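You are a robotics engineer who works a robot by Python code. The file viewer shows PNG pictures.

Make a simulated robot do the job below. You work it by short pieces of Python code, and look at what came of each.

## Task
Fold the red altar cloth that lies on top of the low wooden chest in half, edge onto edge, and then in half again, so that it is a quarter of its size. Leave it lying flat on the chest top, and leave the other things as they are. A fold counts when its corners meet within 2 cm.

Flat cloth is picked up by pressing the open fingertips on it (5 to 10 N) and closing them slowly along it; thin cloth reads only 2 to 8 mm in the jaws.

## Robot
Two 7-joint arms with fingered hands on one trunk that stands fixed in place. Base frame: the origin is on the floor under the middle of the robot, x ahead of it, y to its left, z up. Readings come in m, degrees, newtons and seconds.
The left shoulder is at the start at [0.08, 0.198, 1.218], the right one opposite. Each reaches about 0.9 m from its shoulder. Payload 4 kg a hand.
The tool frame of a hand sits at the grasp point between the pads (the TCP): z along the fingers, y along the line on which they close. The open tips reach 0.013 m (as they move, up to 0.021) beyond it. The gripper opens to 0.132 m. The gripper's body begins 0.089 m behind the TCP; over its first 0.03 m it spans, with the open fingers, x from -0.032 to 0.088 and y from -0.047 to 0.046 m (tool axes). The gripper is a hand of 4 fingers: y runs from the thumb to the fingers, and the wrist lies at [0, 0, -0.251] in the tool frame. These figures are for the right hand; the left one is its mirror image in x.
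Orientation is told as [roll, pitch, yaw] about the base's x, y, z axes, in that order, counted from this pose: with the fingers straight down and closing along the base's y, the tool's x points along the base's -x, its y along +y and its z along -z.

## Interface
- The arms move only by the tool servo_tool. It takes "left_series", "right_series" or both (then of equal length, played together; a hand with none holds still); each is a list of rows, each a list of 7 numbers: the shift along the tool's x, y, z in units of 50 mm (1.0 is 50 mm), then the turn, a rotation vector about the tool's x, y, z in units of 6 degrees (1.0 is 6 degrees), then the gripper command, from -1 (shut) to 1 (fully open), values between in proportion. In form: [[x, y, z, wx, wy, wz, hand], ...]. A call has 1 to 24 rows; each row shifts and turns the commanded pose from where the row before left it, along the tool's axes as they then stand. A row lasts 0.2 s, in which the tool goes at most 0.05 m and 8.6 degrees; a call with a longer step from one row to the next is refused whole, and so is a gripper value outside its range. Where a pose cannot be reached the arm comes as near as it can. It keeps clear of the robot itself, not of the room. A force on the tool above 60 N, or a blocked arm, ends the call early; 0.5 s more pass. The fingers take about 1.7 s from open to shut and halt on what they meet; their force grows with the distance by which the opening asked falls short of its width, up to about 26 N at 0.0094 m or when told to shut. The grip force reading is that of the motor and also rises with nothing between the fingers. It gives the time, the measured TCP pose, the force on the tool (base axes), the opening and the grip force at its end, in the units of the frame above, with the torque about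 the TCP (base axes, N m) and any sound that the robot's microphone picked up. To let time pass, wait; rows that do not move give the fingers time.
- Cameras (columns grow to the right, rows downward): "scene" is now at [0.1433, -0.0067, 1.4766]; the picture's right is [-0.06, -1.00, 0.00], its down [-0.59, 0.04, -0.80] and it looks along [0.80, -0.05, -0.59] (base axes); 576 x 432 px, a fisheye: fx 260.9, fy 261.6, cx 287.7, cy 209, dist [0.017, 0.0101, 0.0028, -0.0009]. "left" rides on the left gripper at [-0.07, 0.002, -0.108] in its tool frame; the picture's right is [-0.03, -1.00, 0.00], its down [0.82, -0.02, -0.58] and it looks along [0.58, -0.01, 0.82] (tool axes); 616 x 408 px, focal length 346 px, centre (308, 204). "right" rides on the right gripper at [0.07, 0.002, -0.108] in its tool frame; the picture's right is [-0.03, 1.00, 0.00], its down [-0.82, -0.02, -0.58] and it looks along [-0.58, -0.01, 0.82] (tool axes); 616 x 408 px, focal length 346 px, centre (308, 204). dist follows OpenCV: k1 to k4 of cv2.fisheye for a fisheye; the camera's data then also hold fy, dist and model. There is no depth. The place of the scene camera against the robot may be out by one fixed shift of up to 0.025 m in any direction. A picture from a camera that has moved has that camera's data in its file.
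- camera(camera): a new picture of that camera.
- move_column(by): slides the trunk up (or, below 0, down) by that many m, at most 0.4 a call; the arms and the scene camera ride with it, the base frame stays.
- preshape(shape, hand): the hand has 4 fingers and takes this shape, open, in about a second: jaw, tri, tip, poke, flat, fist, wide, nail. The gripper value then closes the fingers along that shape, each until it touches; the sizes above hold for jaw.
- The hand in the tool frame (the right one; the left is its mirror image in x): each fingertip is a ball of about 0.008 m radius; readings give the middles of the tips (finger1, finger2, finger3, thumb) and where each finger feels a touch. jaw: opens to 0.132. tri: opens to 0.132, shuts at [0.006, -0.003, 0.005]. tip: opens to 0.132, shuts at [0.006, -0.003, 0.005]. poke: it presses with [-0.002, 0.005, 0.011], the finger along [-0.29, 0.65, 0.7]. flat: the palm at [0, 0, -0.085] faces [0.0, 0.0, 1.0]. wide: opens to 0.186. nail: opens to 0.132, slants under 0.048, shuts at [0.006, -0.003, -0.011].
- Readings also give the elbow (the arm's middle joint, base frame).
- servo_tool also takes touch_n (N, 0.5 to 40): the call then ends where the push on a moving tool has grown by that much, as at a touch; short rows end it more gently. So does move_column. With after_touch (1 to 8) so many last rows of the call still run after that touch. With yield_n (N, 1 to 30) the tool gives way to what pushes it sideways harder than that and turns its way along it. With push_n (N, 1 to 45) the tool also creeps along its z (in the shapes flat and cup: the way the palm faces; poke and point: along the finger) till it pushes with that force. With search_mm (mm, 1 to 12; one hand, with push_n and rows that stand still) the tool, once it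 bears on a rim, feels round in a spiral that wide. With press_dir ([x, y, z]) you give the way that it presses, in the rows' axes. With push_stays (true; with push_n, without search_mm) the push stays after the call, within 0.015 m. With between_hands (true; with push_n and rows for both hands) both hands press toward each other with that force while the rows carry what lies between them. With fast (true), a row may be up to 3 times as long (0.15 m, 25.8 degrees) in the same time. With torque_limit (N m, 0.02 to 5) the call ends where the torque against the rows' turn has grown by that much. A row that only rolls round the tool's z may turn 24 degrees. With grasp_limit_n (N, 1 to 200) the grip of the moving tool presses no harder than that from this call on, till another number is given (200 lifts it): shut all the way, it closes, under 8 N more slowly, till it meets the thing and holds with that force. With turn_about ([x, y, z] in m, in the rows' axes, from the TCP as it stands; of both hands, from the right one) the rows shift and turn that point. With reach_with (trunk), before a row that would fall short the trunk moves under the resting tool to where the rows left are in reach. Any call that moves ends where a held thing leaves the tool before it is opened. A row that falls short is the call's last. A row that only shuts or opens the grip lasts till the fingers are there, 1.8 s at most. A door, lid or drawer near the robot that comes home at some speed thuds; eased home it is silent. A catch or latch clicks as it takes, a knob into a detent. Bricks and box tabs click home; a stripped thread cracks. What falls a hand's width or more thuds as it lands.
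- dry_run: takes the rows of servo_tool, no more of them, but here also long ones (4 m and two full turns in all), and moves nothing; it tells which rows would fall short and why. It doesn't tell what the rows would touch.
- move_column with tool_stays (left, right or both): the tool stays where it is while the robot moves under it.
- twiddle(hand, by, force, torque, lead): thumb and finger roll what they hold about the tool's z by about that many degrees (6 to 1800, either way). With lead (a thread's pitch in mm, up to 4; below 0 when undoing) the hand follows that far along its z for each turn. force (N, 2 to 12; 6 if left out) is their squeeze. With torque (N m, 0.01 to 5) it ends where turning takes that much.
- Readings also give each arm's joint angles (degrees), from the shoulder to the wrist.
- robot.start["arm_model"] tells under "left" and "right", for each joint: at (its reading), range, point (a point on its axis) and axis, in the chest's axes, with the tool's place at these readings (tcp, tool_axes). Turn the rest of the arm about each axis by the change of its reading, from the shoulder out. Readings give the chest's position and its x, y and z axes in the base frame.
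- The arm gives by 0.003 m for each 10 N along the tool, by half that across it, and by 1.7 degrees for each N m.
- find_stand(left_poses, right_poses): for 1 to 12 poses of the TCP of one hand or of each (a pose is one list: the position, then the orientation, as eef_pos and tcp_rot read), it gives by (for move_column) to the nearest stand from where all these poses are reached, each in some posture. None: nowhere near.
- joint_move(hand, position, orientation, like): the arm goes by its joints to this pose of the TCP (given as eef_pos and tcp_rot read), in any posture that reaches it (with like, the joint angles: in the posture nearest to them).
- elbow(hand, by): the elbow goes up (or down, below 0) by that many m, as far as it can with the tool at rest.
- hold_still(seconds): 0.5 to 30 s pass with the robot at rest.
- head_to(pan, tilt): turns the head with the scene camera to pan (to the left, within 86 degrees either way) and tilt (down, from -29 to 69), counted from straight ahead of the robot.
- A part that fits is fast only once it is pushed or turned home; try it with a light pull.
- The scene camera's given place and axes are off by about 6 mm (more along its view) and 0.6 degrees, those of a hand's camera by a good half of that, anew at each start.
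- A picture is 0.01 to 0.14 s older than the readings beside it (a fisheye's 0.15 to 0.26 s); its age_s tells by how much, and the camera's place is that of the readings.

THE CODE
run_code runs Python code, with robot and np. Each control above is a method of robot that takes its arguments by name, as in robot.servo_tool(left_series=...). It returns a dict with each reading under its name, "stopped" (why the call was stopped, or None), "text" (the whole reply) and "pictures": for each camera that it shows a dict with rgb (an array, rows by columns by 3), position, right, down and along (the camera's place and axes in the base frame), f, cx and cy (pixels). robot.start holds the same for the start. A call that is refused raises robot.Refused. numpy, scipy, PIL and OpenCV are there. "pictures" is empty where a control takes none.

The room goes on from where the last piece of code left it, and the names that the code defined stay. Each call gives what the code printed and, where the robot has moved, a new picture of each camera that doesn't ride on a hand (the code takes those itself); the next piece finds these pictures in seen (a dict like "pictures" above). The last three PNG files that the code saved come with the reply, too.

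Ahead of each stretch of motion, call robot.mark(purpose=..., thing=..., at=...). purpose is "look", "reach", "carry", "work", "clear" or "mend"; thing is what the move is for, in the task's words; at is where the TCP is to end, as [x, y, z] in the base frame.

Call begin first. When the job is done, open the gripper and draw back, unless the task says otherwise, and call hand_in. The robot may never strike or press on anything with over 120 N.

Request:
begin()

```text
The code runs in /workdir/runs/start0.
time_s: 0.0
left_eef_pos: [0.4229, 0.1779, 0.8086]
left_tcp_rot: [0.0, 0.0, 0.0]
left_contact_force: [1.2, 0.7, 0.0]
left_ft_torque: [0.0, -0.02, 0.02]
left_opening: 0.132
left_grip_force: 0.1
left_shape: jaw
left_fingertips: [[-0.0174, 0.0745, 0.0053], [0.0174, 0.0748, 0.0052], [0.0186, -0.0742, 0.0048], [-0.0183, -0.0739, 0.0053]]
left_joint angles: [-3.5, -28.6, 67.0, 77.0, 114.0, 154.9, -152.6]
left_elbow: [0.1319, 0.1931, 0.9601]
right_eef_pos: [0.3108, -0.072, 0.8674]
right_tcp_rot: [0.0, 0.0, 0.0]
right_contact_force: [0.6, 0.1, -0.9]
right_ft_torque: [0.0, -0.02, 0.0]
right_opening: 0.132
right_grip_force: 0.1
right_shape: jaw
right_fingertips: [[0.0187, 0.0747, 0.0059], [-0.0182, 0.0743, 0.0057], [-0.0181, -0.074, 0.0052], [0.0182, -0.0733, 0.0052]]
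right_joint angles: [-28.7, -59.1, 90.7, 86.4, 105.9, 163.9, 44.6]
right_elbow: [0.0555, -0.2113, 1.0076]
trunk travel left (down, up): [-0.628, 0.212]
chest position: [0.0009, 0.0006, 1.219]
chest axes: [[1.0, 0.0, -0.001], [0.0, 1.0, -0.0001], [0.001, 0.0001, 1.0]]
head pan, tilt: [-3.5, 36.4]
at 0 s; pictures: scene
```

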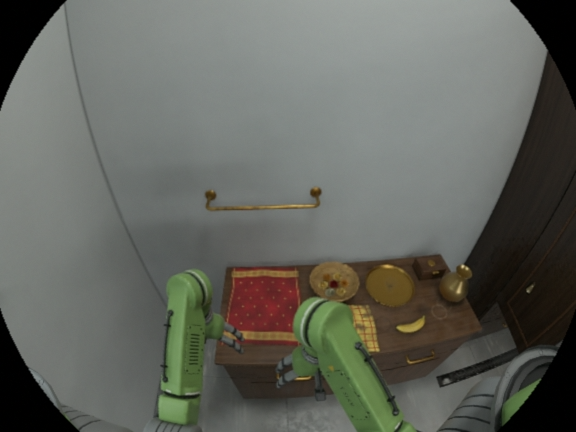

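```python
import numpy as np, cv2, os
from PIL import Image
s=robot.start
print(s.keys())
print(s['text'])
p=s['pictures']['scene']
print({k:(v if k!='rgb' else v.shape) for k,v in p.items()})
print(s['arm_model'])
im=Image.fromarray(p['rgb'])
im.crop((190,230,490,410)).resize((1500,900),Image.BICUBIC).save('crop.png')
print([m for m in dir(robot) if not m.startswith('_')])
```

```text
dict_keys(['stopped', 'text', 'time_s', 'left_eef_pos', 'left_tcp_rot', 'left_contact_force', 'left_ft_torque', 'left_opening', 'left_grip_force', 'left_shape', 'left_fingertips', 'left_joint angles', 'left_elbow', 'right_eef_pos', 'right_tcp_rot', 'right_contact_force', 'right_ft_torque', 'right_opening', 'right_grip_force', 'right_shape', 'right_fingertips', 'right_joint angles', 'right_elbow', 'trunk travel left (down, up)', 'chest position', 'chest axes', 'head pan, tilt', 'pictures', 'arm_model'])
time_s: 0.0
left_eef_pos: [0.4229, 0.1779, 0.8086]
left_tcp_rot: [0.0, 0.0, 0.0]
left_contact_force: [1.2, 0.7, 0.0]
left_ft_torque: [0.0, -0.02, 0.02]
left_opening: 0.132
left_grip_force: 0.1
left_shape: jaw
left_fingertips: [[-0.0174, 0.0745, 0.0053], [0.0174, 0.0748, 0.0052], [0.0186, -0.0742, 0.0048], [-0.0183, -0.0739, 0.0053]]
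left_joint angles: [-3.5, -28.6, 67.0, 77.0, 114.0, 154.9, -152.6]
left_elbow: [0.1319, 0.1931, 0.9601]
right_eef_pos: [0.3108, -0.072, 0.8674]
right_tcp_rot: [0.0, 0.0, 0.0]
right_contact_force: [0.6, 0.1, -0.9]
right_ft_torque: [0.0, -0.02, 0.0]
right_opening: 0.132
right_grip_force: 0.1
right_shape: jaw
right_fingertips: [[0.0187, 0.0747, 0.0059], [-0.0182, 0.0743, 0.0057], [-0.0181, -0.074, 0.0052], [0.0182, -0.0733, 0.0052]]
right_joint angles: [-28.7, -59.1, 90.7, 86.4, 105.9, 163.9, 44.6]
right_elbow: [0.0555, -0.2113, 1.0076]
trunk travel left (down, up): [-0.628, 0.212]
chest position: [0.0009, 0.0006, 1.219]
chest axes: [[1.0, 0.0, -0.001], [0.0, 1.0, -0.0001], [0.001, 0.0001, 1.0]]
head pan, tilt: [-3.5, 36.4]
{'position': array([ 0.1433, -0.0067,  1.4766]), 'right': array([-6.030e-02, -9.982e-01,  1.000e-04]), 'down': array([-0.5937,  0.0357, -0.8039]), 'along': array([ 0.8024, -0.0485, -0.5948]), 'f': 260.9, 'cx': 287.7, 'cy': 209.0, 'fy': 261.6, 'dist': array([ 0.017 ,  0.0101,  0.0028, -0.0009]), 'model': 'fisheye', 'age_s': 0.181, 'rgb': (432, 576, 3)}
{'left': {'at': [-3.46, -28.61, 67.02, 77.0, 113.96, 154.94, -152.58], 'range': [[-107.0, 107.0], [-66.0, 124.0], [-26.0, 95.0], [2.0, 147.0], [-164.0, 164.0], [-164.0, 164.0], [-172.0, 172.0]], 'point': [[0.0787, 0.1974, 0.1003], [0.0788, 0.1974, 0.0002], [-0.0013, 0.2023, -0.1473], [0.1311, 0.1943, -0.2564], [0.2346, 0.1881, -0.2469], [0.4215, 0.1767, -0.1577], [0.4216, 0.1768, -0.2277]], 'axis': [[-0.001, -0.0001, 1.0], [-0.0603, -0.9982, -0.0001], [-0.0603, -0.9982, -0.0001], [-0.0603, -0.9982, -0.0001], [-0.9011, 0.0545, -0.4301], [-0.7692, 0.3987, 0.4993], [-0.0012, -0.0001, 1.0]], 'slides': [False, False, False, False, False, False, False], 'tcp': [0.4218, 0.1768, -0.409], 'tool_axes': [[-1.0, 0.0, -0.0012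], [0.0, 1.0, 0.0001], [0.0012, 0.0001, -1.0]]}, 'right': {'at': [-28.72, -59.06, 90.69, 86.44, 105.85, 163.86, 44.57], 'range': [[-107.0, 107.0], [-66.0, 124.0], [-26.0, 95.0], [2.0, 147.0], [-164.0, 164.0], [-164.0, 164.0], [-172.0, 172.0]], 'point': [[0.0787, -0.1976, 0.1003], [0.0788, -0.1976, 0.0002], [-0.0475, -0.2668, -0.0863], [0.0568, -0.2098, -0.2103], [0.1472, -0.1602, -0.196], [0.3077, -0.0723, -0.0982], [0.3077, -0.0722, -0.1682]], 'axis': [[0.001, 0.0001, -1.0], [0.4805, -0.877, 0.0004], [0.4805, -0.877, 0.0004], [0.4805, -0.877, 0.0004], [0.7733, 0.424, 0.4714], [0.6177, 0.6079, -0.4989], [0.0013, 0.0007, -1.0]], 'slides': [False, False, False, False, False, False, False], 'tcp': [0.308, -0.0721, -0.3496], 'tool_axes': [[-1.0, 0.0003, -0.0013], [0.0003, 1.0, 0.0007], [0.0013, 0.0007, -1.0]]}}
['Refused', 'start']
at 0 s; pictures: crop.png
```

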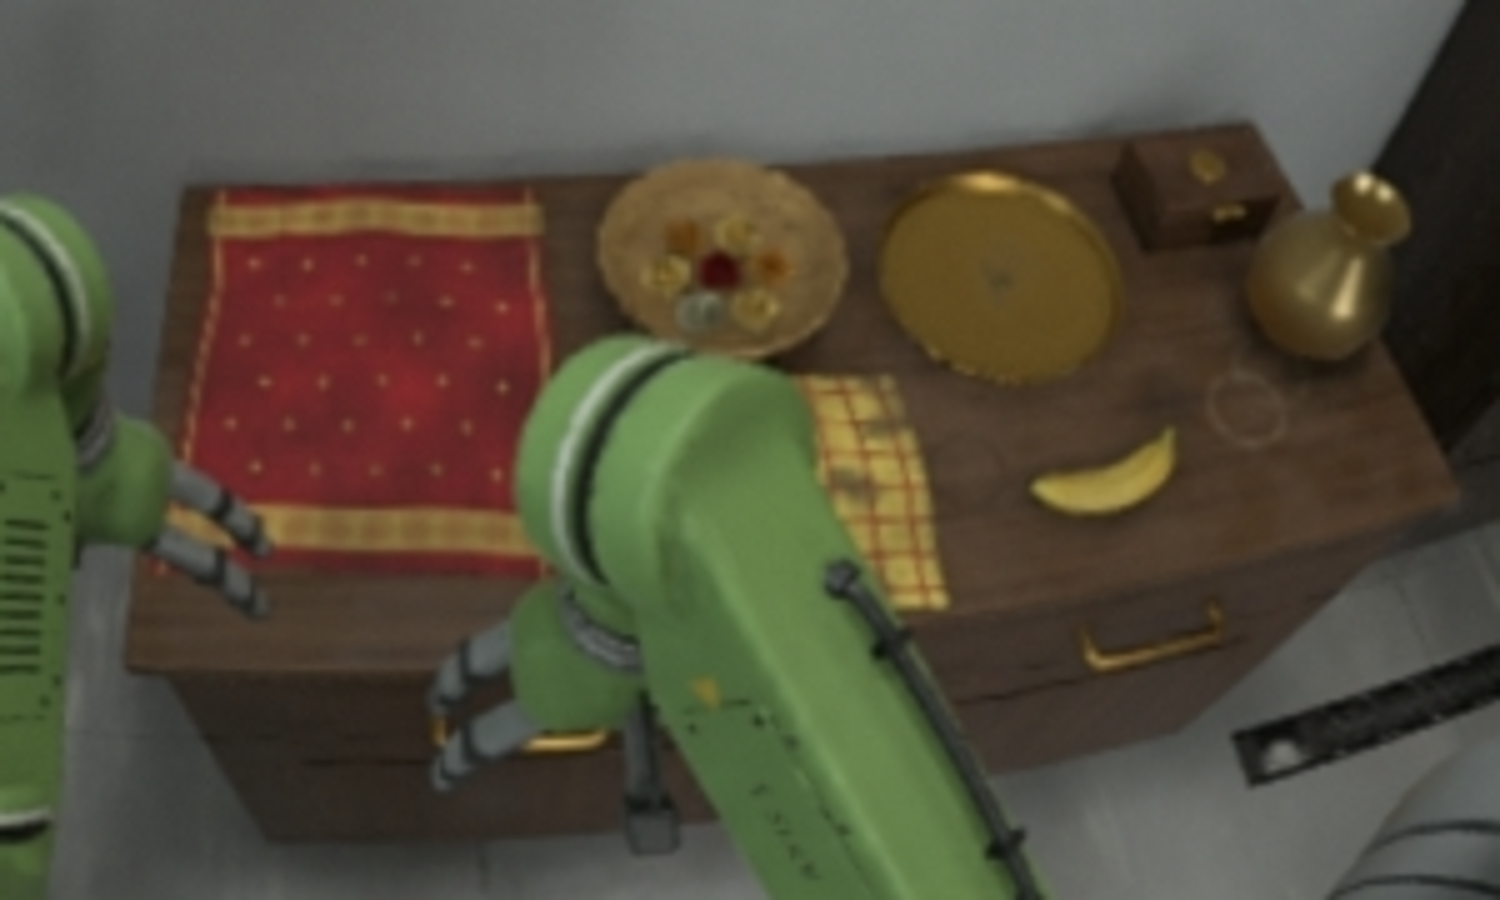

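```python
P0={}
for c in ['left','right','scene']:
    r=robot.camera(camera=c)
    P0[c]=r['pictures'][c]
    print(c,{k:(v if k!='rgb' else v.shape) for k,v in P0[c].items()})
for c in ['left','right']:
    Image.fromarray(P0[c]['rgb']).resize((1232,816),Image.BICUBIC).save(c+'.png')
```

```text
left {'position': array([0.4939, 0.1772, 0.9153]), 'right': array([ 2.540e-02, -9.997e-01, -3.000e-04]), 'down': array([-0.8153, -0.0209,  0.5788]), 'along': array([-0.5786, -0.0145, -0.8155]), 'f': 346.1, 'cx': 308.0, 'cy': 204.0, 'age_s': 0.045, 'rgb': (408, 616, 3)}
right {'position': array([ 0.2399, -0.0706,  0.9762]), 'right': array([2.500e-02, 9.997e-01, 2.000e-04]), 'down': array([ 0.8165, -0.0206,  0.577 ]), 'along': array([ 0.5768, -0.0143, -0.8168]), 'f': 346.1, 'cx': 308.0, 'cy': 204.0, 'age_s': 0.039, 'rgb': (408, 616, 3)}
scene {'position': array([ 0.1433, -0.0067,  1.4766]), 'right': array([-6.030e-02, -9.982e-01,  1.000e-04]), 'down': array([-0.5937,  0.0357, -0.8039]), 'along': array([ 0.8024, -0.0485, -0.5948]), 'f': 260.9, 'cx': 287.7, 'cy': 209.0, 'fy': 261.6, 'dist': array([ 0.017 ,  0.0101,  0.0028, -0.0009]), 'model': 'fisheye', 'age_s': 0.181, 'rgb': (432, 576, 3)}
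at 0 s; pictures: left.png, right.png
```

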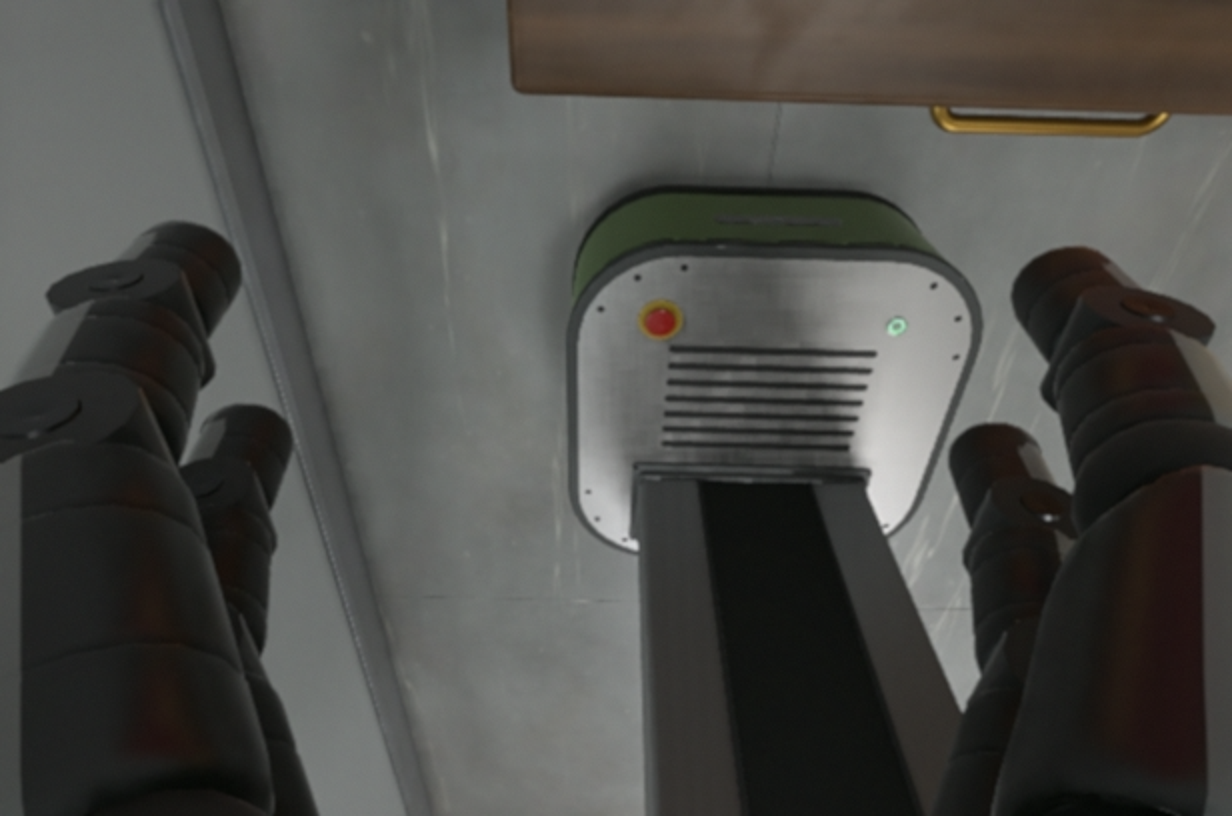

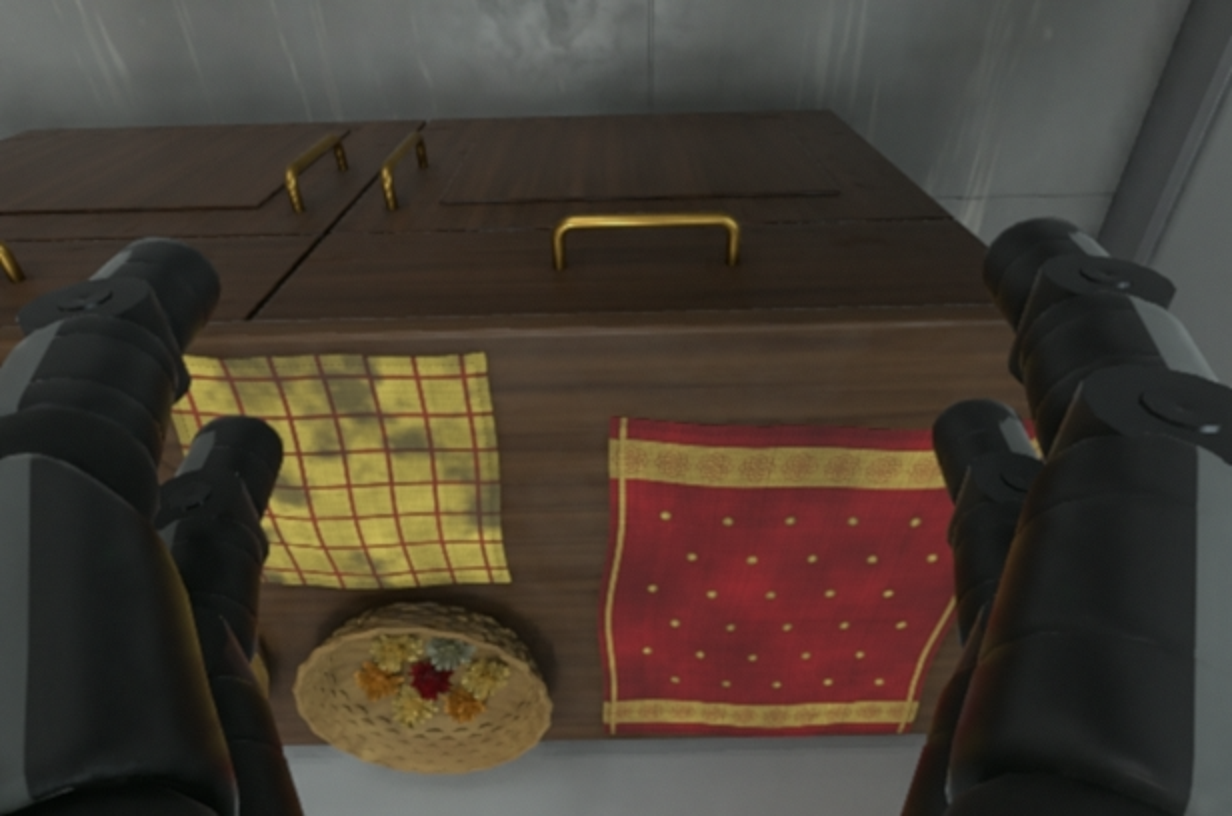

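```python
def ray(p,u,v):
    if p.get('model')=='fisheye':
        K=np.array([[p['f'],0,p['cx']],[0,p['fy'],p['cy']],[0,0,1.]])
        x=(u-p['cx'])/p['f']; y=(v-p['cy'])/p['fy']
        td=np.hypot(x,y); th=td; k=p['dist']
        for i in range(20):
            th=th-(th*(1+k[0]*th**2+k[1]*th**4+k[2]*th**6+k[3]*th**8)-td)/(1+3*k[0]*th**2+5*k[1]*th**4+7*k[2]*th**6+9*k[3]*th**8)
        d=np.array([x/td*np.sin(th),y/td*np.sin(th),np.cos(th)])
    else:
        d=np.array([(u-p['cx'])/p['f'],(v-p['cy'])/p['f'],1.])
    R=np.array([p['right'],p['down'],p['along']]).T
    d=R@d
    return np.array(p['position']),d/np.linalg.norm(d)
def proj(p,X):
    X=np.atleast_2d(X)
    R=np.array([p['right'],p['down'],p['along']])
    c=(X-p['position'])@R.T
    if p.get('model')=='fisheye':
        r=np.hypot(c[:,0],c[:,1]); th=np.arctan2(r,c[:,2]); k=p['dist']
        td=th*(1+k[0]*th**2+k[1]*th**4+k[2]*th**6+k[3]*th**8)
        return np.stack([p['cx']+p['f']*td*c[:,0]/r,p['cy']+p['fy']*td*c[:,1]/r],1)
    return np.stack([p['cx']+p['f']*c[:,0]/c[:,2],p['cy']+p['f']*c[:,1]/c[:,2]],1)
def onz(p,u,v,z):
    o,d=ray(p,u,v); return o+d*(z-o[2])/d[2]
def tri(obs):
    A=np.zeros((3,3));b=np.zeros(3); rs=[]
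    for p,u,v in obs:
        o,d=ray(p,u,v); M=np.eye(3)-np.outer(d,d); A+=M;b+=M@o; rs.append((o,M))
    X=np.linalg.solve(A,b)
    return X,[round(float(np.linalg.norm(M@(X-o))),4) for o,M in rs]
np.set_printoptions(precision=4,suppress=True)
S=P0['scene'];Rr=P0['right'];L=P0['left']
def sc(u,v): return (S,190+(u+.5)/5-.5,230+(v+.5)/5-.5)
def rc(u,v): return (Rr,(u+.5)/2-.5,(v+.5)/2-.5)
def lc(u,v): return (L,(u+.5)/2-.5,(v+.5)/2-.5)
print('far right',tri([sc(538,187),rc(604,733)]))
print('far left',tri([sc(214,191),rc(912,733)]))
print('dot',tri([sc(497,474),rc(665,516)]))
print('dot',tri([sc(256,467),rc(915,522)]))
print('dot',tri([sc(254,264),rc(879,682)]))
print('dot',tri([sc(467,266),rc(675,680)]))
print('chest corner',tri([sc(126,668),lc(514,91)]))
print('handle',tri([rc(735,218),lc(940,130)]))
print('handle',tri([rc(560,222),lc(1158,130)]))
```

```text
far right (array([ 0.8934, -0.0965,  0.6036]), [0.0027, 0.0027])
far left (array([0.8897, 0.194 , 0.6128]), [0.0049, 0.0049])
dot (array([ 0.6271, -0.0413,  0.5768]), [0.0004, 0.0004])
dot (array([0.6237, 0.1431, 0.5972]), [0.0057, 0.0057])
dot (array([0.8166, 0.1529, 0.604 ]), [0.0027, 0.0027])
dot (array([ 0.8138, -0.0293,  0.5989]), [0.0017, 0.0017])
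chest corner (array([0.4437, 0.2103, 0.6525]), [0.0017, 0.0017])
handle (array([0.4048, 0.0032, 0.5277]), [0.0013, 0.0013])
handle (array([ 0.4065, -0.1141,  0.525 ]), [0.0024, 0.0024])
at 0 s; pictures: none, as the robot has not moved
```

```python
from scipy.spatial.transform import Rotation as Rot
R0=np.diag([-1.,1,-1])
def Rtool(rpy): return Rot.from_euler('xyz',rpy,degrees=True).as_matrix()@R0
for z in [0.56,0.58,0.60,0.62,0.64,0.66]:
    print(z,'L edge',onz(*lc(514,91),z)[:2],onz(*lc(900,104),z)[:2],onz(*lc(1200,113),z)[:2],'R edge',onz(*rc(300,328),z)[:2],onz(*rc(640,326),z)[:2],onz(*rc(980,322),z)[:2],'S',onz(*sc(126,668),z)[:2])
im=Image.fromarray(S['rgb']).crop((190,290,340,410)).resize((1500,1200),Image.BICUBIC)
from PIL import ImageDraw
d=ImageDraw.Draw(im)
for h in ['left','right']:
    T=np.array(s[h+'_eef_pos'])+np.array(s[h+'_fingertips'])@Rtool(s[h+'_tcp_rot']).T
    uv=proj(S,T); print(h,T,uv)
    for u,v in uv:
        x=(u+.5-190)*10;y=(v+.5-290)*10
        d.ellipse([x-5,y-5,x+5,y+5],outline='cyan')
im.save('tips.png')
Image.fromarray(Rr['rgb']).crop((280,130,580,390)).resize((1500,1300),Image.BICUBIC).save('rcrop.png')
```

```text
0.56 L edge [0.4254 0.2242] [0.4243 0.0395] [ 0.424  -0.1064] R edge [ 0.4614 -0.2914] [ 0.4656 -0.0602] [0.4684 0.1697] S [0.4777 0.2327]
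0.58 L edge [0.4293 0.2216] [0.4283 0.0473] [ 0.4279 -0.0904] R edge [ 0.4507 -0.2808] [ 0.4548 -0.0607] [0.4574 0.1582] S [0.4704 0.2275]
0.6 L edge [0.4331 0.2189] [0.4322 0.055 ] [ 0.4319 -0.0745] R edge [ 0.4401 -0.2702] [ 0.444  -0.0612] [0.4464 0.1466] S [0.4631 0.2222]
0.62 L edge [0.437  0.2163] [0.4361 0.0628] [ 0.4358 -0.0585] R edge [ 0.4295 -0.2596] [ 0.4331 -0.0617] [0.4354 0.1351] S [0.4558 0.217 ]
0.64 L edge [0.4408 0.2137] [0.44   0.0705] [ 0.4397 -0.0425] R edge [ 0.4188 -0.249 ] [ 0.4223 -0.0622] [0.4245 0.1235] S [0.4485 0.2118]
0.66 L edge [0.4447 0.211 ] [0.4439 0.0783] [ 0.4437 -0.0266] R edge [ 0.4082 -0.2384] [ 0.4114 -0.0627] [0.4135 0.112 ] S [0.4412 0.2066]
left [[0.4403 0.2524 0.8033]
 [0.4055 0.2527 0.8034]
 [0.4043 0.1037 0.8038]
 [0.4412 0.104  0.8033]] [[187.7185 344.6138]
 [185.7319 355.8745]
 [239.5351 358.4159]
 [240.0006 346.0672]]
right [[ 0.2921  0.0027  0.8615]
 [ 0.329   0.0023  0.8617]
 [ 0.3289 -0.146   0.8622]
 [ 0.2926 -0.1453  0.8622]] [[279.3639 393.4733]
 [278.806  378.3382]
 [342.7866 372.6995]
 [345.0668 387.1102]]
at 0 s; pictures: tips.png, rcrop.png
```

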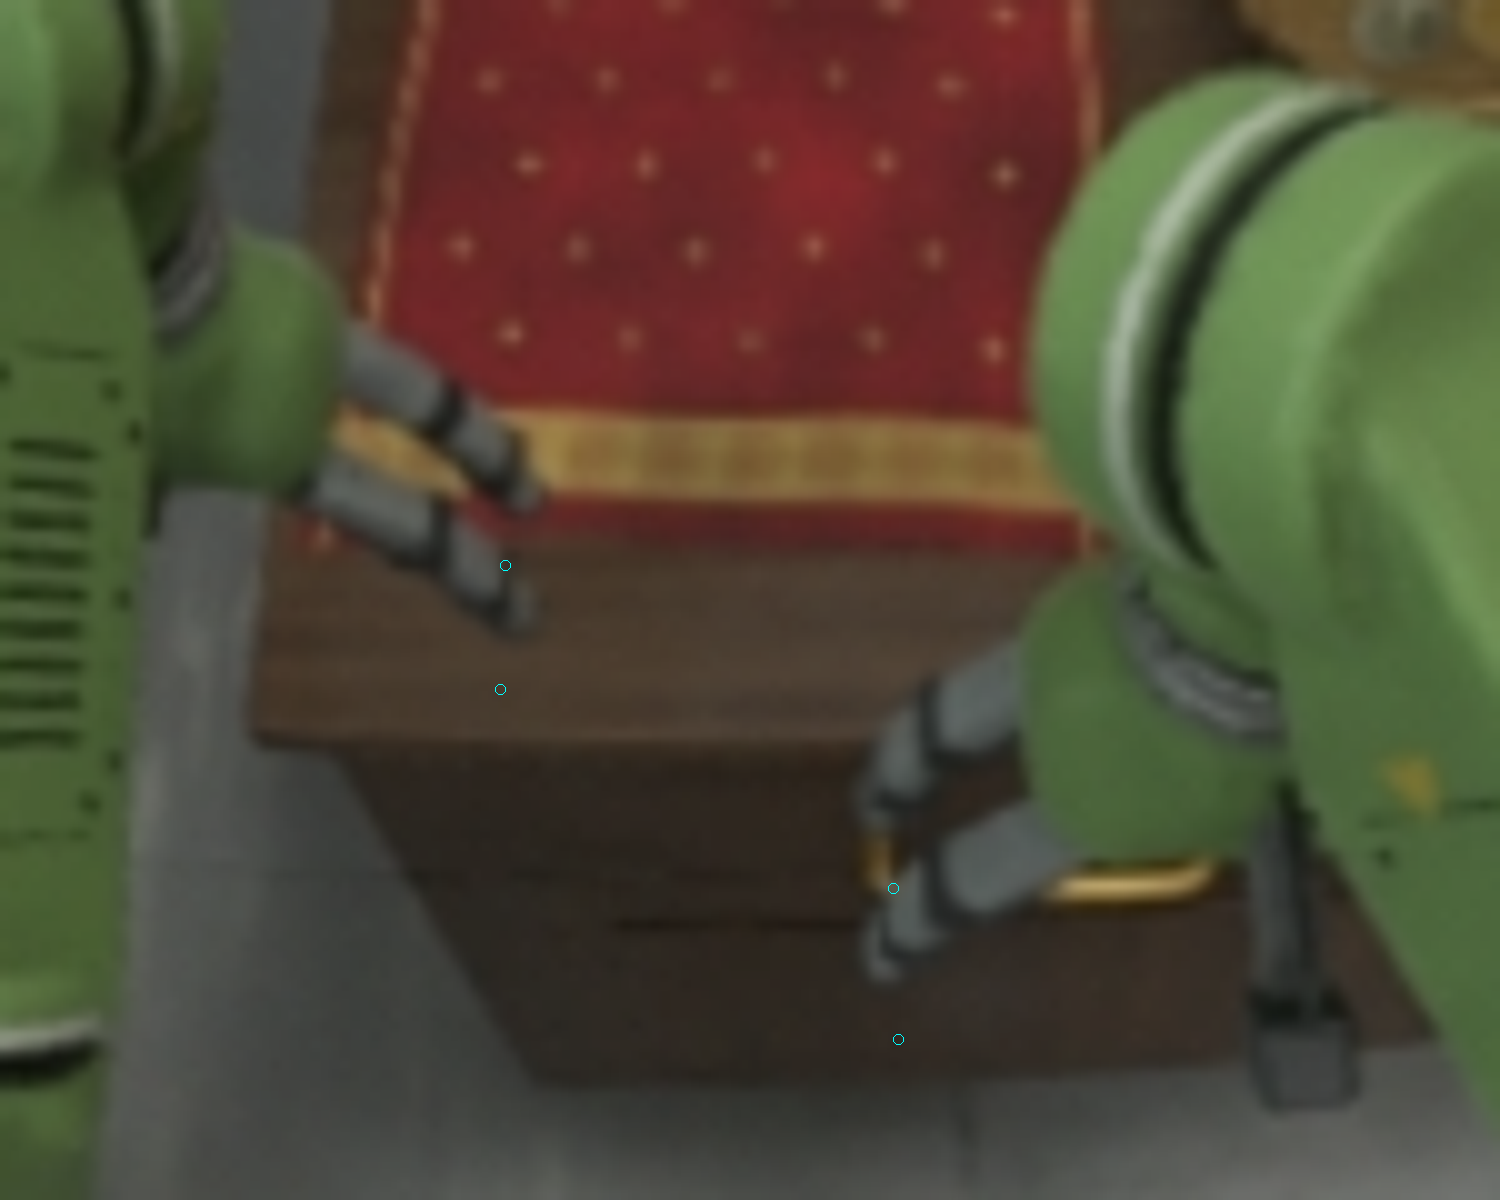

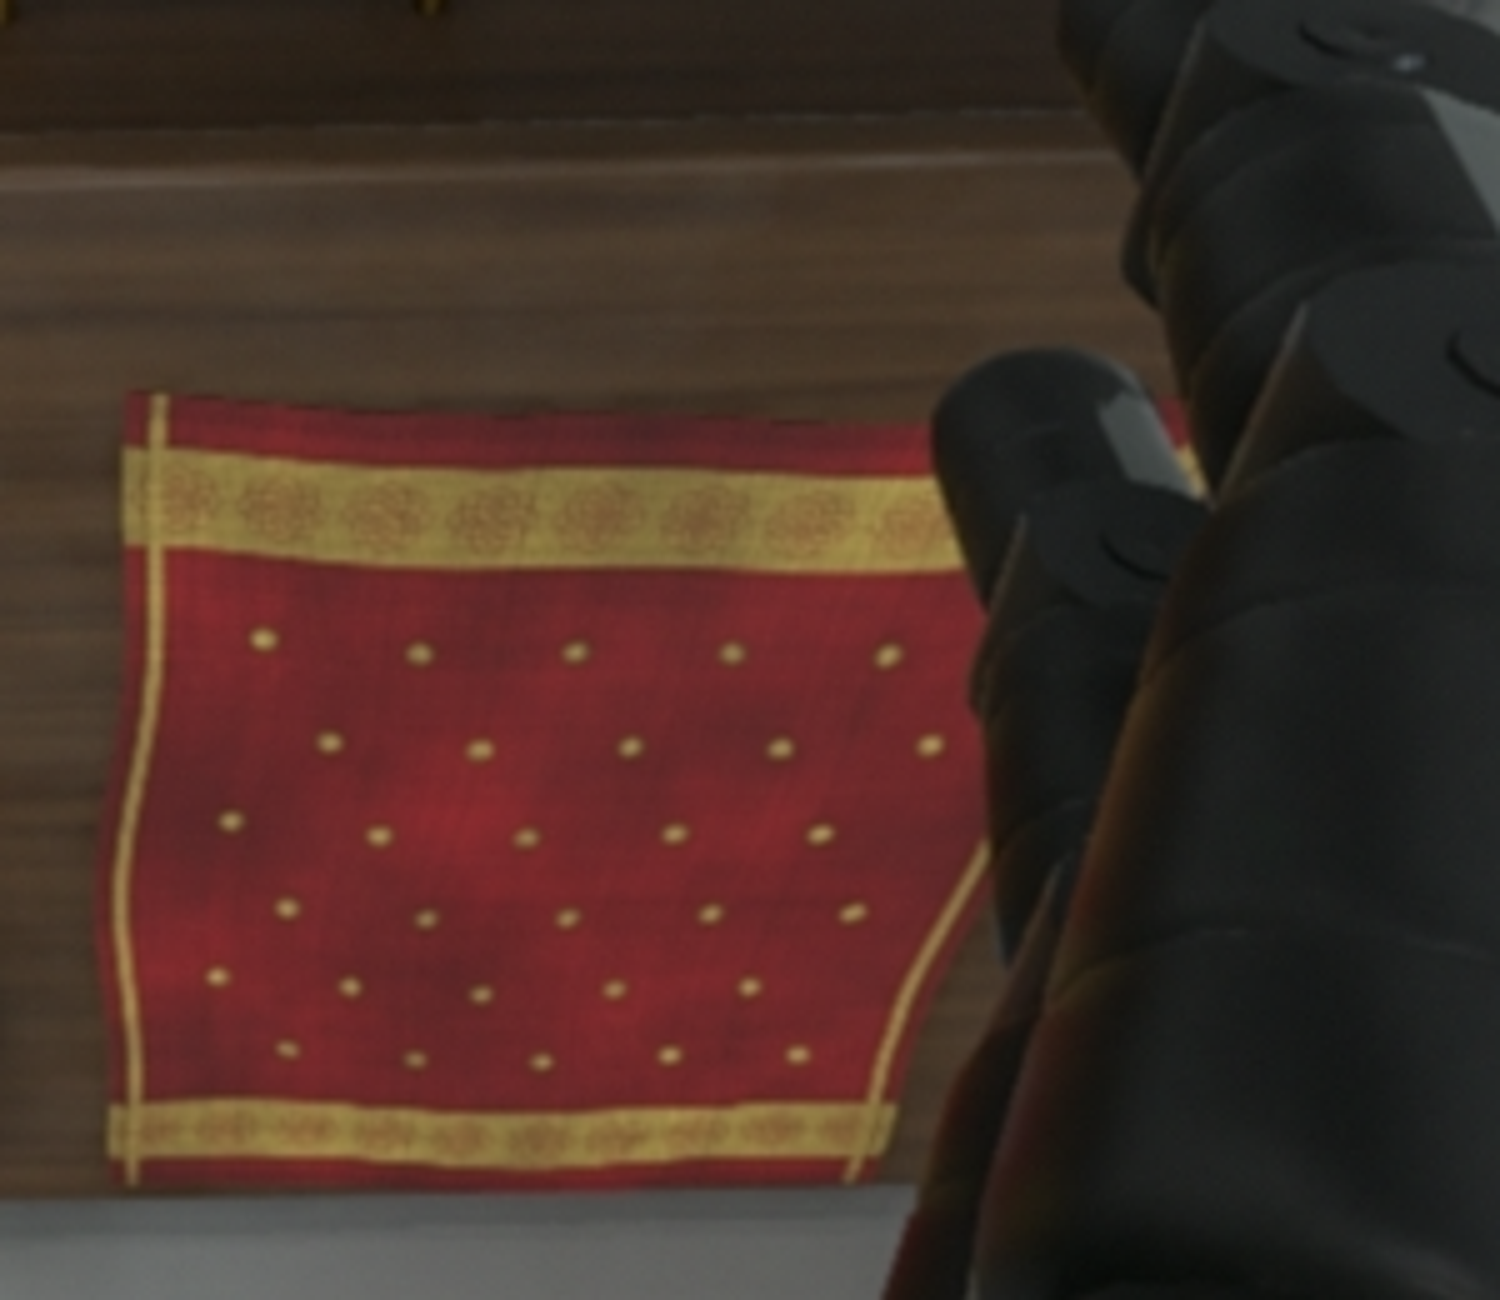

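```python
from scipy.optimize import least_squares
def rc5(u,v): return (280+(u+.5)/5-.5,130+(v+.5)/5-.5)
def s10(u,v): return (190+(u+.5)/10-.5,290+(v+.5)/10-.5)
def s5(u,v): return sc(u,v)[1:]
pairs=[(rc5(263,639),s10(994,348)),(rc5(419,654),s10(873,338)),(rc5(575,652),s10(750,341)),(rc5(732,653),s10(630,338)),(rc5(888,656),s10(511,333)),
(rc5(329,742),s10(934,253)),(rc5(480,749),s10(814,246)),(rc5(630,746),s10(695,250)),(rc5(780,748),s10(578,247)),(rc5(930,745),s10(460,245)),
(rc5(231,821),s10(1005,175)),(rc5(378,835),s10(884,162)),(rc5(526,837),s10(765,160)),(rc5(674,833),s10(646,164)),(rc5(820,834),s10(529,164)),
(rc5(287,908),s10(951,85)),(rc5(427,918),s10(836,75)),(rc5(568,917),s10(720,78)),(rc5(710,913),s10(607,79)),(rc5(852,912),s10(488,80)),
(rc5(288,1049),s5(467,266)),(rc5(415,1059),s5(414,261)),(rc5(541,1061),s5(361,260)),(rc5(669,1055),s5(307,264)),(rc5(797,1054),s5(254,264))]
tipsobs=[(np.array([0.4412,0.104,0.8033]),s10(528,495)),(np.array([0.4043,0.1037,0.8038]),s10(520,618)),(np.array([0.329,0.0023,0.8617]),s10(878,815)),(np.array([0.2921,0.0027,0.8615]),s10(884,962))]
def adj(p,dp,dr):
    q=dict(p);Rm=Rot.from_rotvec(dr).as_matrix()
    q['position']=p['position']+dp
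    for k in ['right','down','along']: q[k]=Rm@p[k]
    return q
def res(x):
    S2=adj(S,x[0:3],x[3:6]);R2=adj(Rr,x[6:9],x[9:12]);L2=adj(L,x[12:15],x[15:18]);z=x[18]
    r=[]
    for a,b in pairs: r+=list((proj(S2,onz(R2,*a,z+0.002))[0]-b)/0.4)
    for X,b in tipsobs: r+=list((proj(S2,X)[0]-b)/1.0)
    r+=list((proj(S2,onz(L2,*lc(514,91)[1:],z))[0]-s10(250,738))/1.0)
    a=onz(R2,*rc5(0,184),z);b=onz(R2,*rc5(1100,154),z);n=np.cross(b-a,[0,0,1]);n/=np.linalg.norm(n)
    for uv in [(540,93),(900,104),(1200,113)]: r.append((onz(L2,*lc(*uv)[1:],z)-a)@n/0.003)
    r+=list(x[0:3]/0.015)+list(x[3:6]/0.008)+list(x[6:9]/0.002)+list(x[9:12]/0.005)+list(x[12:15]/0.002)+list(x[15:18]/0.005)
    return np.array(r)
x0=np.zeros(19);x0[18]=0.615
o=least_squares(res,x0);print(o.x,o.cost,np.sqrt(np.diag(np.linalg.inv(o.jac.T@o.jac))))
CAL=o.x.copy(); ZT=CAL[18]
S2=adj(S,CAL[0:3],CAL[3:6])
def topview(p,z,xr=(0.40,0.95),yr=(-0.30,0.30),res=0.0005,grid=0.05):
    xs=np.arange(xr[1],xr[0],-res);ys=np.arange(yr[1],yr[0],-res)
    X,Y=np.meshgrid(xs,ys,indexing='ij')
    Pp=np.stack([X.ravel(),Y.ravel(),np.full(X.size,z)],1)
    uv=proj(p,Pp).reshape(X.shape+(2,)).astype(np.float32)
    im=cv2.remap(p['rgb'],uv[...,0],uv[...,1],cv2.INTER_CUBIC)
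    im=np.ascontiguousarray(np.clip(im.astype(float)*1.3,0,255).astype(np.uint8))
    if grid:
        for gx in np.arange(np.ceil(xr[0]/grid)*grid,xr[1],grid):
            r=int(round((xr[1]-gx)/res)); cv2.putText(im,'%.2f'%gx,(2,r-2),0,0.45,(0,255,255),1)
            for gy in np.arange(np.ceil(yr[0]/grid)*grid,yr[1],grid):
                c=int(round((yr[1]-gy)/res)); cv2.drawMarker(im,(c,r),(0,255,255),cv2.MARKER_CROSS,9,1)
        for gy in np.arange(np.ceil(yr[0]/grid)*grid,yr[1],grid):
            c=int(round((yr[1]-gy)/res)); cv2.putText(im,'%.2f'%gy,(c-15,12),0,0.45,(0,255,255),1)
    return im
Image.fromarray(topview(S2,ZT)).save('topS.png')
Image.fromarray(topview(Rr,ZT)).save('topR.png')
```

```text
[-0.0213  0.0017  0.0145 -0.0049  0.0049  0.002   0.0007  0.0013  0.0002
  0.0046  0.0008  0.0018  0.0001  0.0006  0.0001  0.0015 -0.0001  0.0012
  0.619 ] 9.31303781296166 [0.0043 0.0044 0.0065 0.0059 0.006  0.0046 0.0016 0.0017 0.0019 0.0037
 0.0038 0.0038 0.0019 0.0018 0.002  0.0048 0.0048 0.0047 0.0047]
at 0 s; pictures: topS.png, topR.png
```

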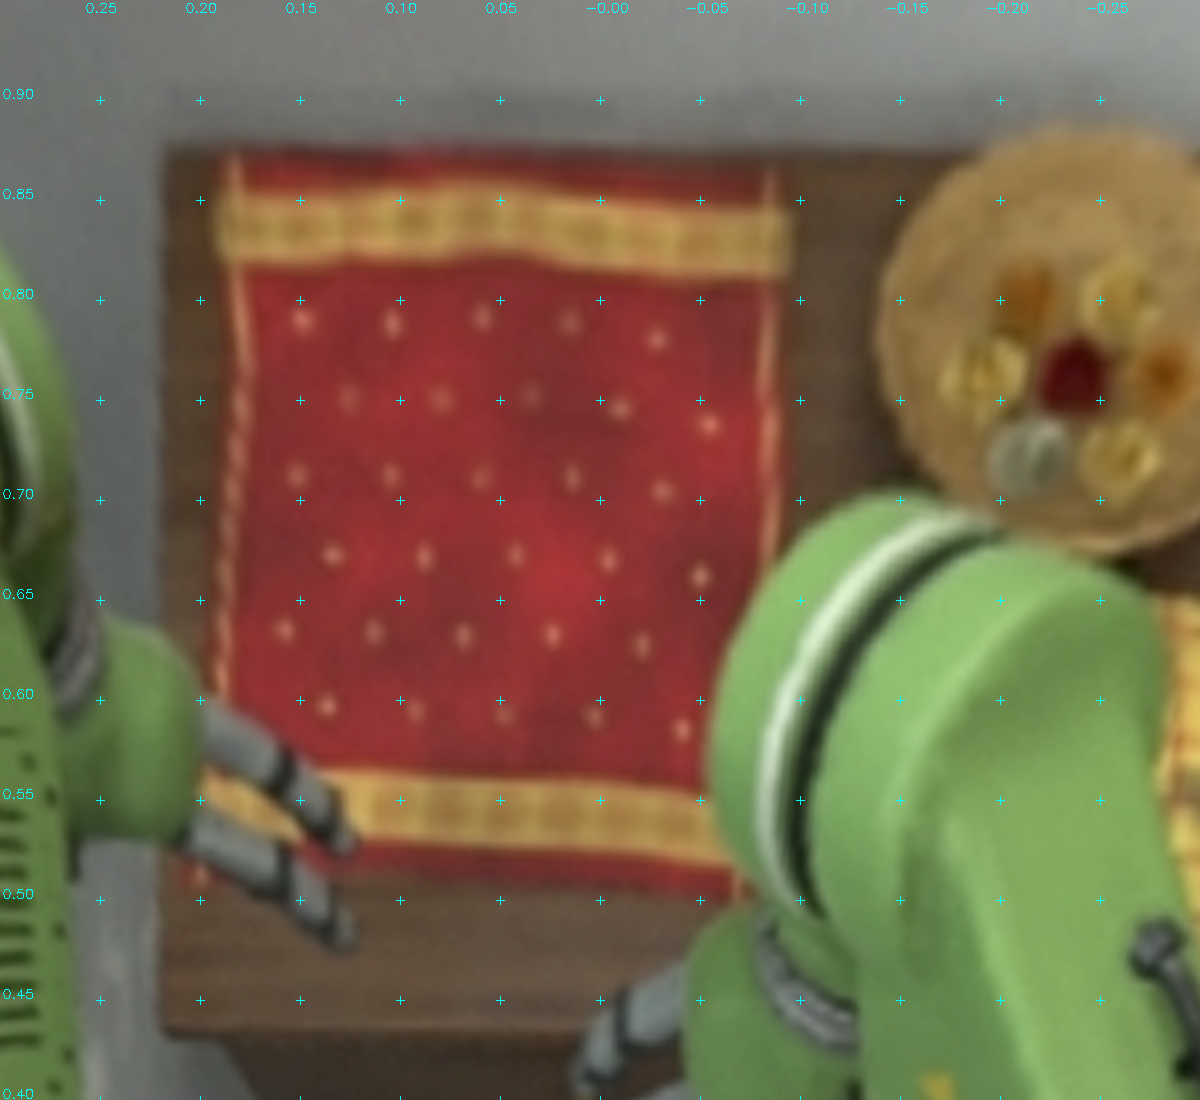

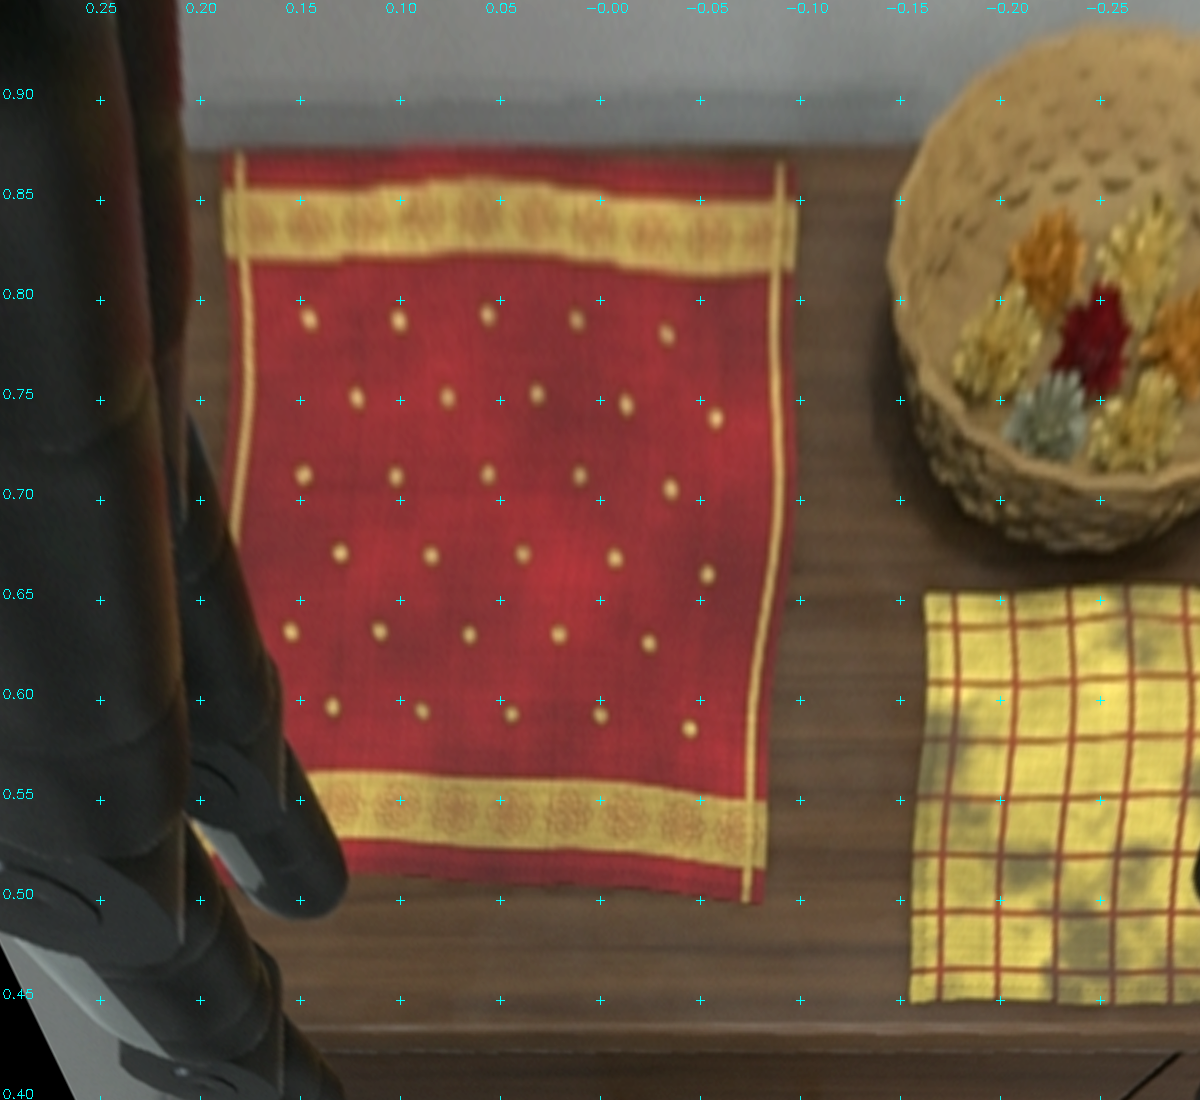

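```python
AM=s['arm_model']
def fk(h,q,chest=np.array([0.0009,0.0006,1.219])):
    m=AM[h]; R=np.eye(3); t=np.zeros(3); pts=[]
    for i in range(7):
        a=np.array(m['axis'][i]);a/=np.linalg.norm(a);p=np.array(m['point'][i])
        pts.append(R@p+t+chest)
        Ri=Rot.from_rotvec(a*np.radians(q[i]-m['at'][i])).as_matrix()
        t=R@(p-Ri@p)+t; R=R@Ri
    return R@np.array(m['tcp'])+t+chest, R@np.array(m['tool_axes']).T, np.array(pts)
def ik(h,pos,Rt,q0,cz=1.219,w=1e-5):
    rg=np.array(AM[h]['range']);ch=np.array([0.0009,0.0006,cz])
    def f(q):
        p,R,_=fk(h,q,ch)
        return np.r_[p-pos,0.2*Rot.from_matrix(R@Rt.T).as_rotvec(),w*(q-q0)]
    o=least_squares(f,np.clip(q0,rg[:,0]+.1,rg[:,1]-.1),bounds=(rg[:,0],rg[:,1]))
    return o.x,np.linalg.norm(o.fun[:6])
for cz in [1.219,1.15,1.1,1.05,1.0,0.95]:
    print('cz',cz)
    for h,y in [('left',0.177),('right',-0.05)]:
        q=np.array(AM[h]['at']);out=[]
        for x,z in [(0.53,0.63),(0.34,0.70),(0.47,0.80),(0.62,0.66),(0.66,0.635),(0.70,0.635)]:
            q,e=ik(h,np.array([x,y,z]),Rtool([0,0,87.6]),q,cz); out.append(round(e,4))
        print(h,out,q.round(0))
for far in [0.62,0.66,0.70,0.85]:
    pl=[[x,0.177,z,0,0,87.6] for x,z in [(0.53,0.63),(0.34,0.70),(0.47,0.80),(far,0.635)]]
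    pr=[[x,-0.05,z,0,0,87.6] for x,z in [(0.53,0.63),(0.34,0.70),(0.47,0.80),(far,0.635)]]
    print(far,robot.find_stand(left_poses=pl,right_poses=pr)['text'])
print('left wall base',onz(L,*lc(165,20)[1:],0),onz(L,*lc(215,20)[1:],0),onz(L,*lc(430,800)[1:],0))
Image.fromarray(topview(S2,0.0,xr=(0.2,1.3),yr=(-0.3,0.9),res=0.001,grid=0.1)).save('floor.png')
```

```text
cz 1.219
left [np.float64(0.0), np.float64(0.0), np.float64(0.0), np.float64(0.0), np.float64(0.0153), np.float64(0.0395)] [ -2.  60. -12.  19. 161.  69. -20.]
right [np.float64(0.0), np.float64(0.0), np.float64(0.0), np.float64(0.0), np.float64(0.026), np.float64(0.0499)] [-13.  60. -12.  19. 162.  67.  -3.]
cz 1.15
left [np.float64(0.0), np.float64(0.0), np.float64(0.0), np.float64(0.0), np.float64(0.0), np.float64(0.0182)] [ -2.  66. -12.  19. 157.  82. -24.]
right [np.float64(0.0), np.float64(0.0), np.float64(0.0), np.float64(0.0), np.float64(0.0047), np.float64(0.0284)] [-13.  66. -12.  19. 157.  80.  -7.]
cz 1.1
left [np.float64(0.0), np.float64(0.0), np.float64(0.0076), np.float64(0.0), np.float64(0.0), np.float64(0.0062)] [ -2.  71. -12.  19. 153.  91. -27.]
right [np.float64(0.0), np.float64(0.0), np.float64(0.0), np.float64(0.0), np.float64(0.0), np.float64(0.0164)] [-13.  71. -12.  19. 154.  88. -10.]
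cz 1.05
left [np.float64(0.0), np.float64(0.0), np.float64(0.0384), np.float64(0.0), np.float64(0.0), np.float64(0.0)] [ -2.  63.   3.  21. 147. 105. -34.]
right [np.float64(0.0), np.float64(0.0), np.float64(0.0269), np.float64(0.0), np.float64(0.0), np.float64(0.0071)] [-13.  75. -12.  19. 151.  97. -14.]
cz 1.0
left [np.float64(0.0), np.float64(0.0213), np.float64(0.067), np.float64(0.0), np.float64(0.0), np.float64(0.0)] [ -2.  58.  12.  26. 140. 118. -40.]
right [np.float64(0.0), np.float64(0.0233), np.float64(0.0561), np.float64(0.0), np.float64(0.0), np.float64(0.0004)] [-13.  79. -11.  19. 147. 105. -17.]
cz 0.95
left [np.float64(0.0), np.float64(0.049), np.float64(0.094), np.float64(0.0), np.float64(0.0), np.float64(0.0)] [ -2.  59.  15.  29. 133. 130. -47.]
right [np.float64(0.0), np.float64(0.0506), np.float64(0.0747), np.float64(0.0), np.float64(0.0), np.float64(0.0)] [-13.  71.   8.  16. 141. 116. -23.]
0.62 by: -0.1
0.66 by: None
0.7 by: None
0.85 by: None
left wall base [0.3835 0.6984 0.    ] [0.3849 0.6405 0.    ] [-1.4688  0.633   0.    ]
at 0 s; pictures: scene, floor.png
```

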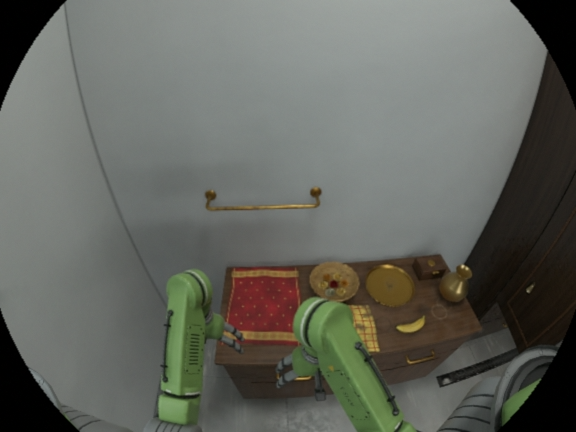

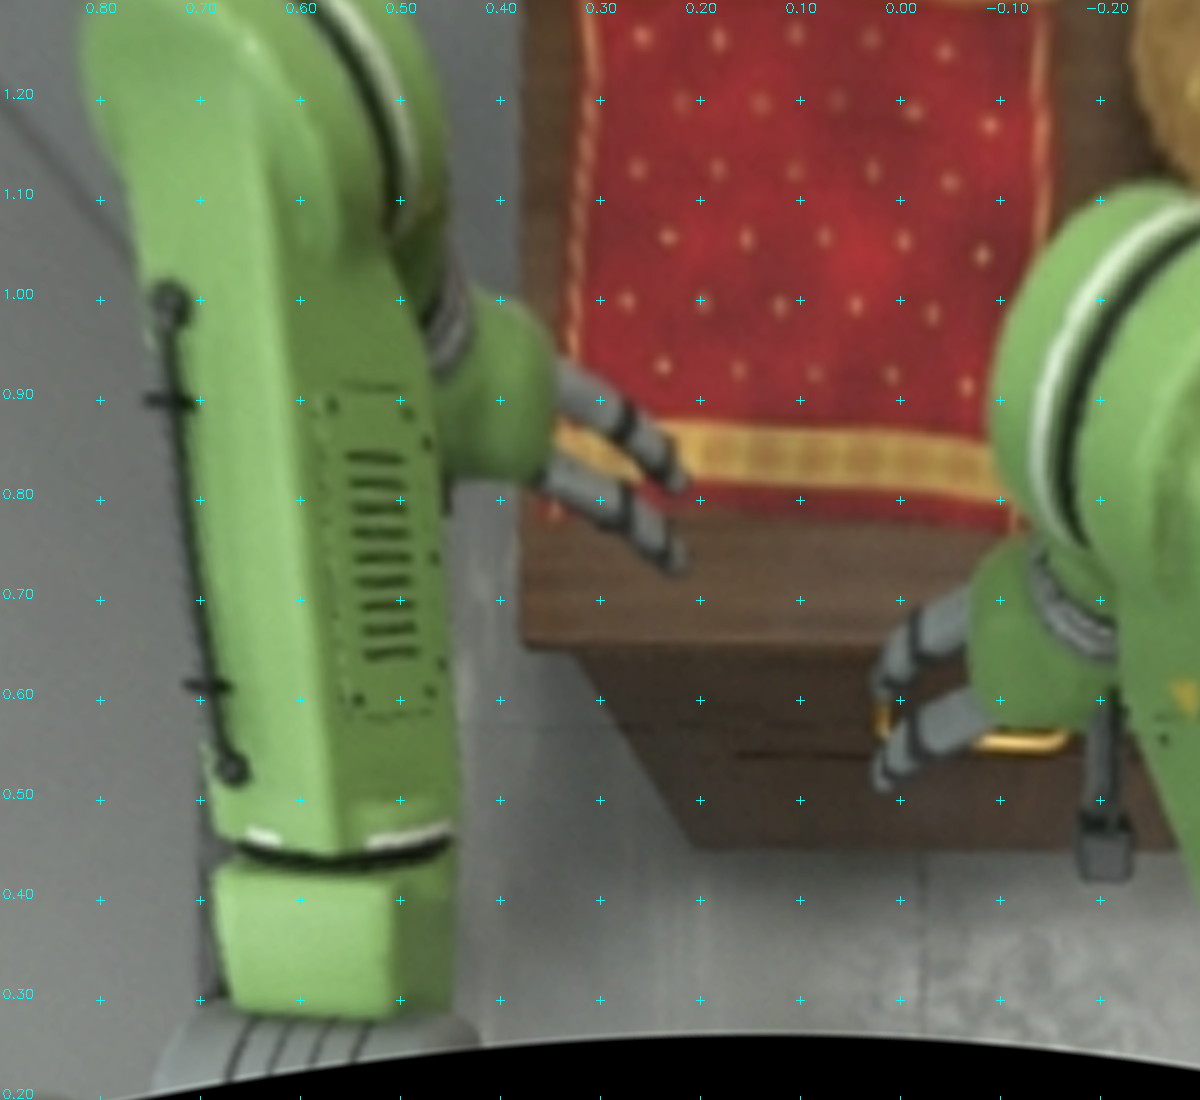

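```python
from scipy.spatial.transform import Slerp
ST={'r':s}
def upd(r):
    if 'left_eef_pos' in r: ST['r']=r
    return r
def pose(h):
    r=ST['r']; return np.array(r[h+'_eef_pos']),Rtool(r[h+'_tcp_rot'])
def g_of(o): return float(np.clip(o/0.066-1,-1,1))
def rows_from(p0,R0_,seq):
    rows=[];p=p0;R=R0_
    for (p1,R1,g) in seq:
        d=R.T@(p1-p)/0.05; w=np.degrees(Rot.from_matrix(R.T@R1).as_rotvec())/6
        rows.append([float(v) for v in list(d)+list(w)+[g]]);p=p1;R=R1
    return rows
def ease(n,k=0.6):
    t=np.arange(1,n+1)/n
    return (1-k)*t+k*(t*t*(3-2*t))
def line(p0,Ra,p1,Rb,n,g0,g1,k=0.6):
    sl=Slerp([0,1],Rot.from_matrix([Ra,Rb]))
    return [(p0+(np.array(p1)-p0)*t,sl(min(t,1.)).as_matrix(),g0+(g1-g0)*t) for t in ease(n,k)]
def show(r,keys=('eef_pos','tcp_rot','contact_force','ft_torque','opening','grip_force')):
    print('t',r.get('time_s'),'stopped',r.get('stopped'),'chest',r.get('chest position'))
    for h in ['left','right']:
        print(h,*[f"{k}={r.get(h+'_'+k)}" for k in keys])
def shots(cams=('left','right'),save=True,scale=2):
    out={}
    for c in cams:
        out[c]=robot.camera(camera=c)['pictures'][c]
        if save:
            a=out[c]['rgb']; Image.fromarray(a).resize((a.shape[1]*scale,a.shape[0]*scale),Image.BICUBIC).save(c+'.png')
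    return out
YAW=87.6; RG=Rtool([0,0,YAW])
preL=np.array([0.538,0.176,0.675]); preR=np.array([0.529,-0.051,0.675])
robot.mark(purpose='reach',thing='near corners of the red altar cloth',at=preL.tolist())
r=upd(robot.move_column(by=-0.11)); show(r)
gp=g_of(0.045)
rl=rows_from(*pose('left'),line(*pose('left'),preL,RG,14,1,gp))
rr=rows_from(*pose('right'),line(*pose('right'),preR,RG,14,1,gp))
d=robot.dry_run(left_series=rl,right_series=rr); print(d['text'])
```

```text
t 1.9 stopped None chest [0.0007, 0.0003, 1.1118]
left eef_pos=[0.4241, 0.1777, 0.6984] tcp_rot=[0.0, 0.1, 0.0] contact_force=[-0.5, -1.0, 0.0] ft_torque=[-0.01, 0.01, 0.02] opening=0.132 grip_force=0.0
right eef_pos=[0.3093, -0.0716, 0.7581] tcp_rot=[0.0, 0.1, 0.0] contact_force=[0.0, 0.3, -0.3] ft_torque=[0.01, -0.01, 0.01] opening=0.132 grip_force=0.0
every row is in reach
left fingertips at the last pose, as now bent (base frame): [[0.464, 0.196, 0.67], [0.462, 0.16, 0.67], [0.61, 0.154, 0.671], [0.611, 0.19, 0.671]]
right fingertips at the last pose, as now bent (base frame): [[0.454, -0.066, 0.671], [0.456, -0.03, 0.671], [0.603, -0.037, 0.671], [0.602, -0.073, 0.671]]
at 2 s; pictures: scene
```

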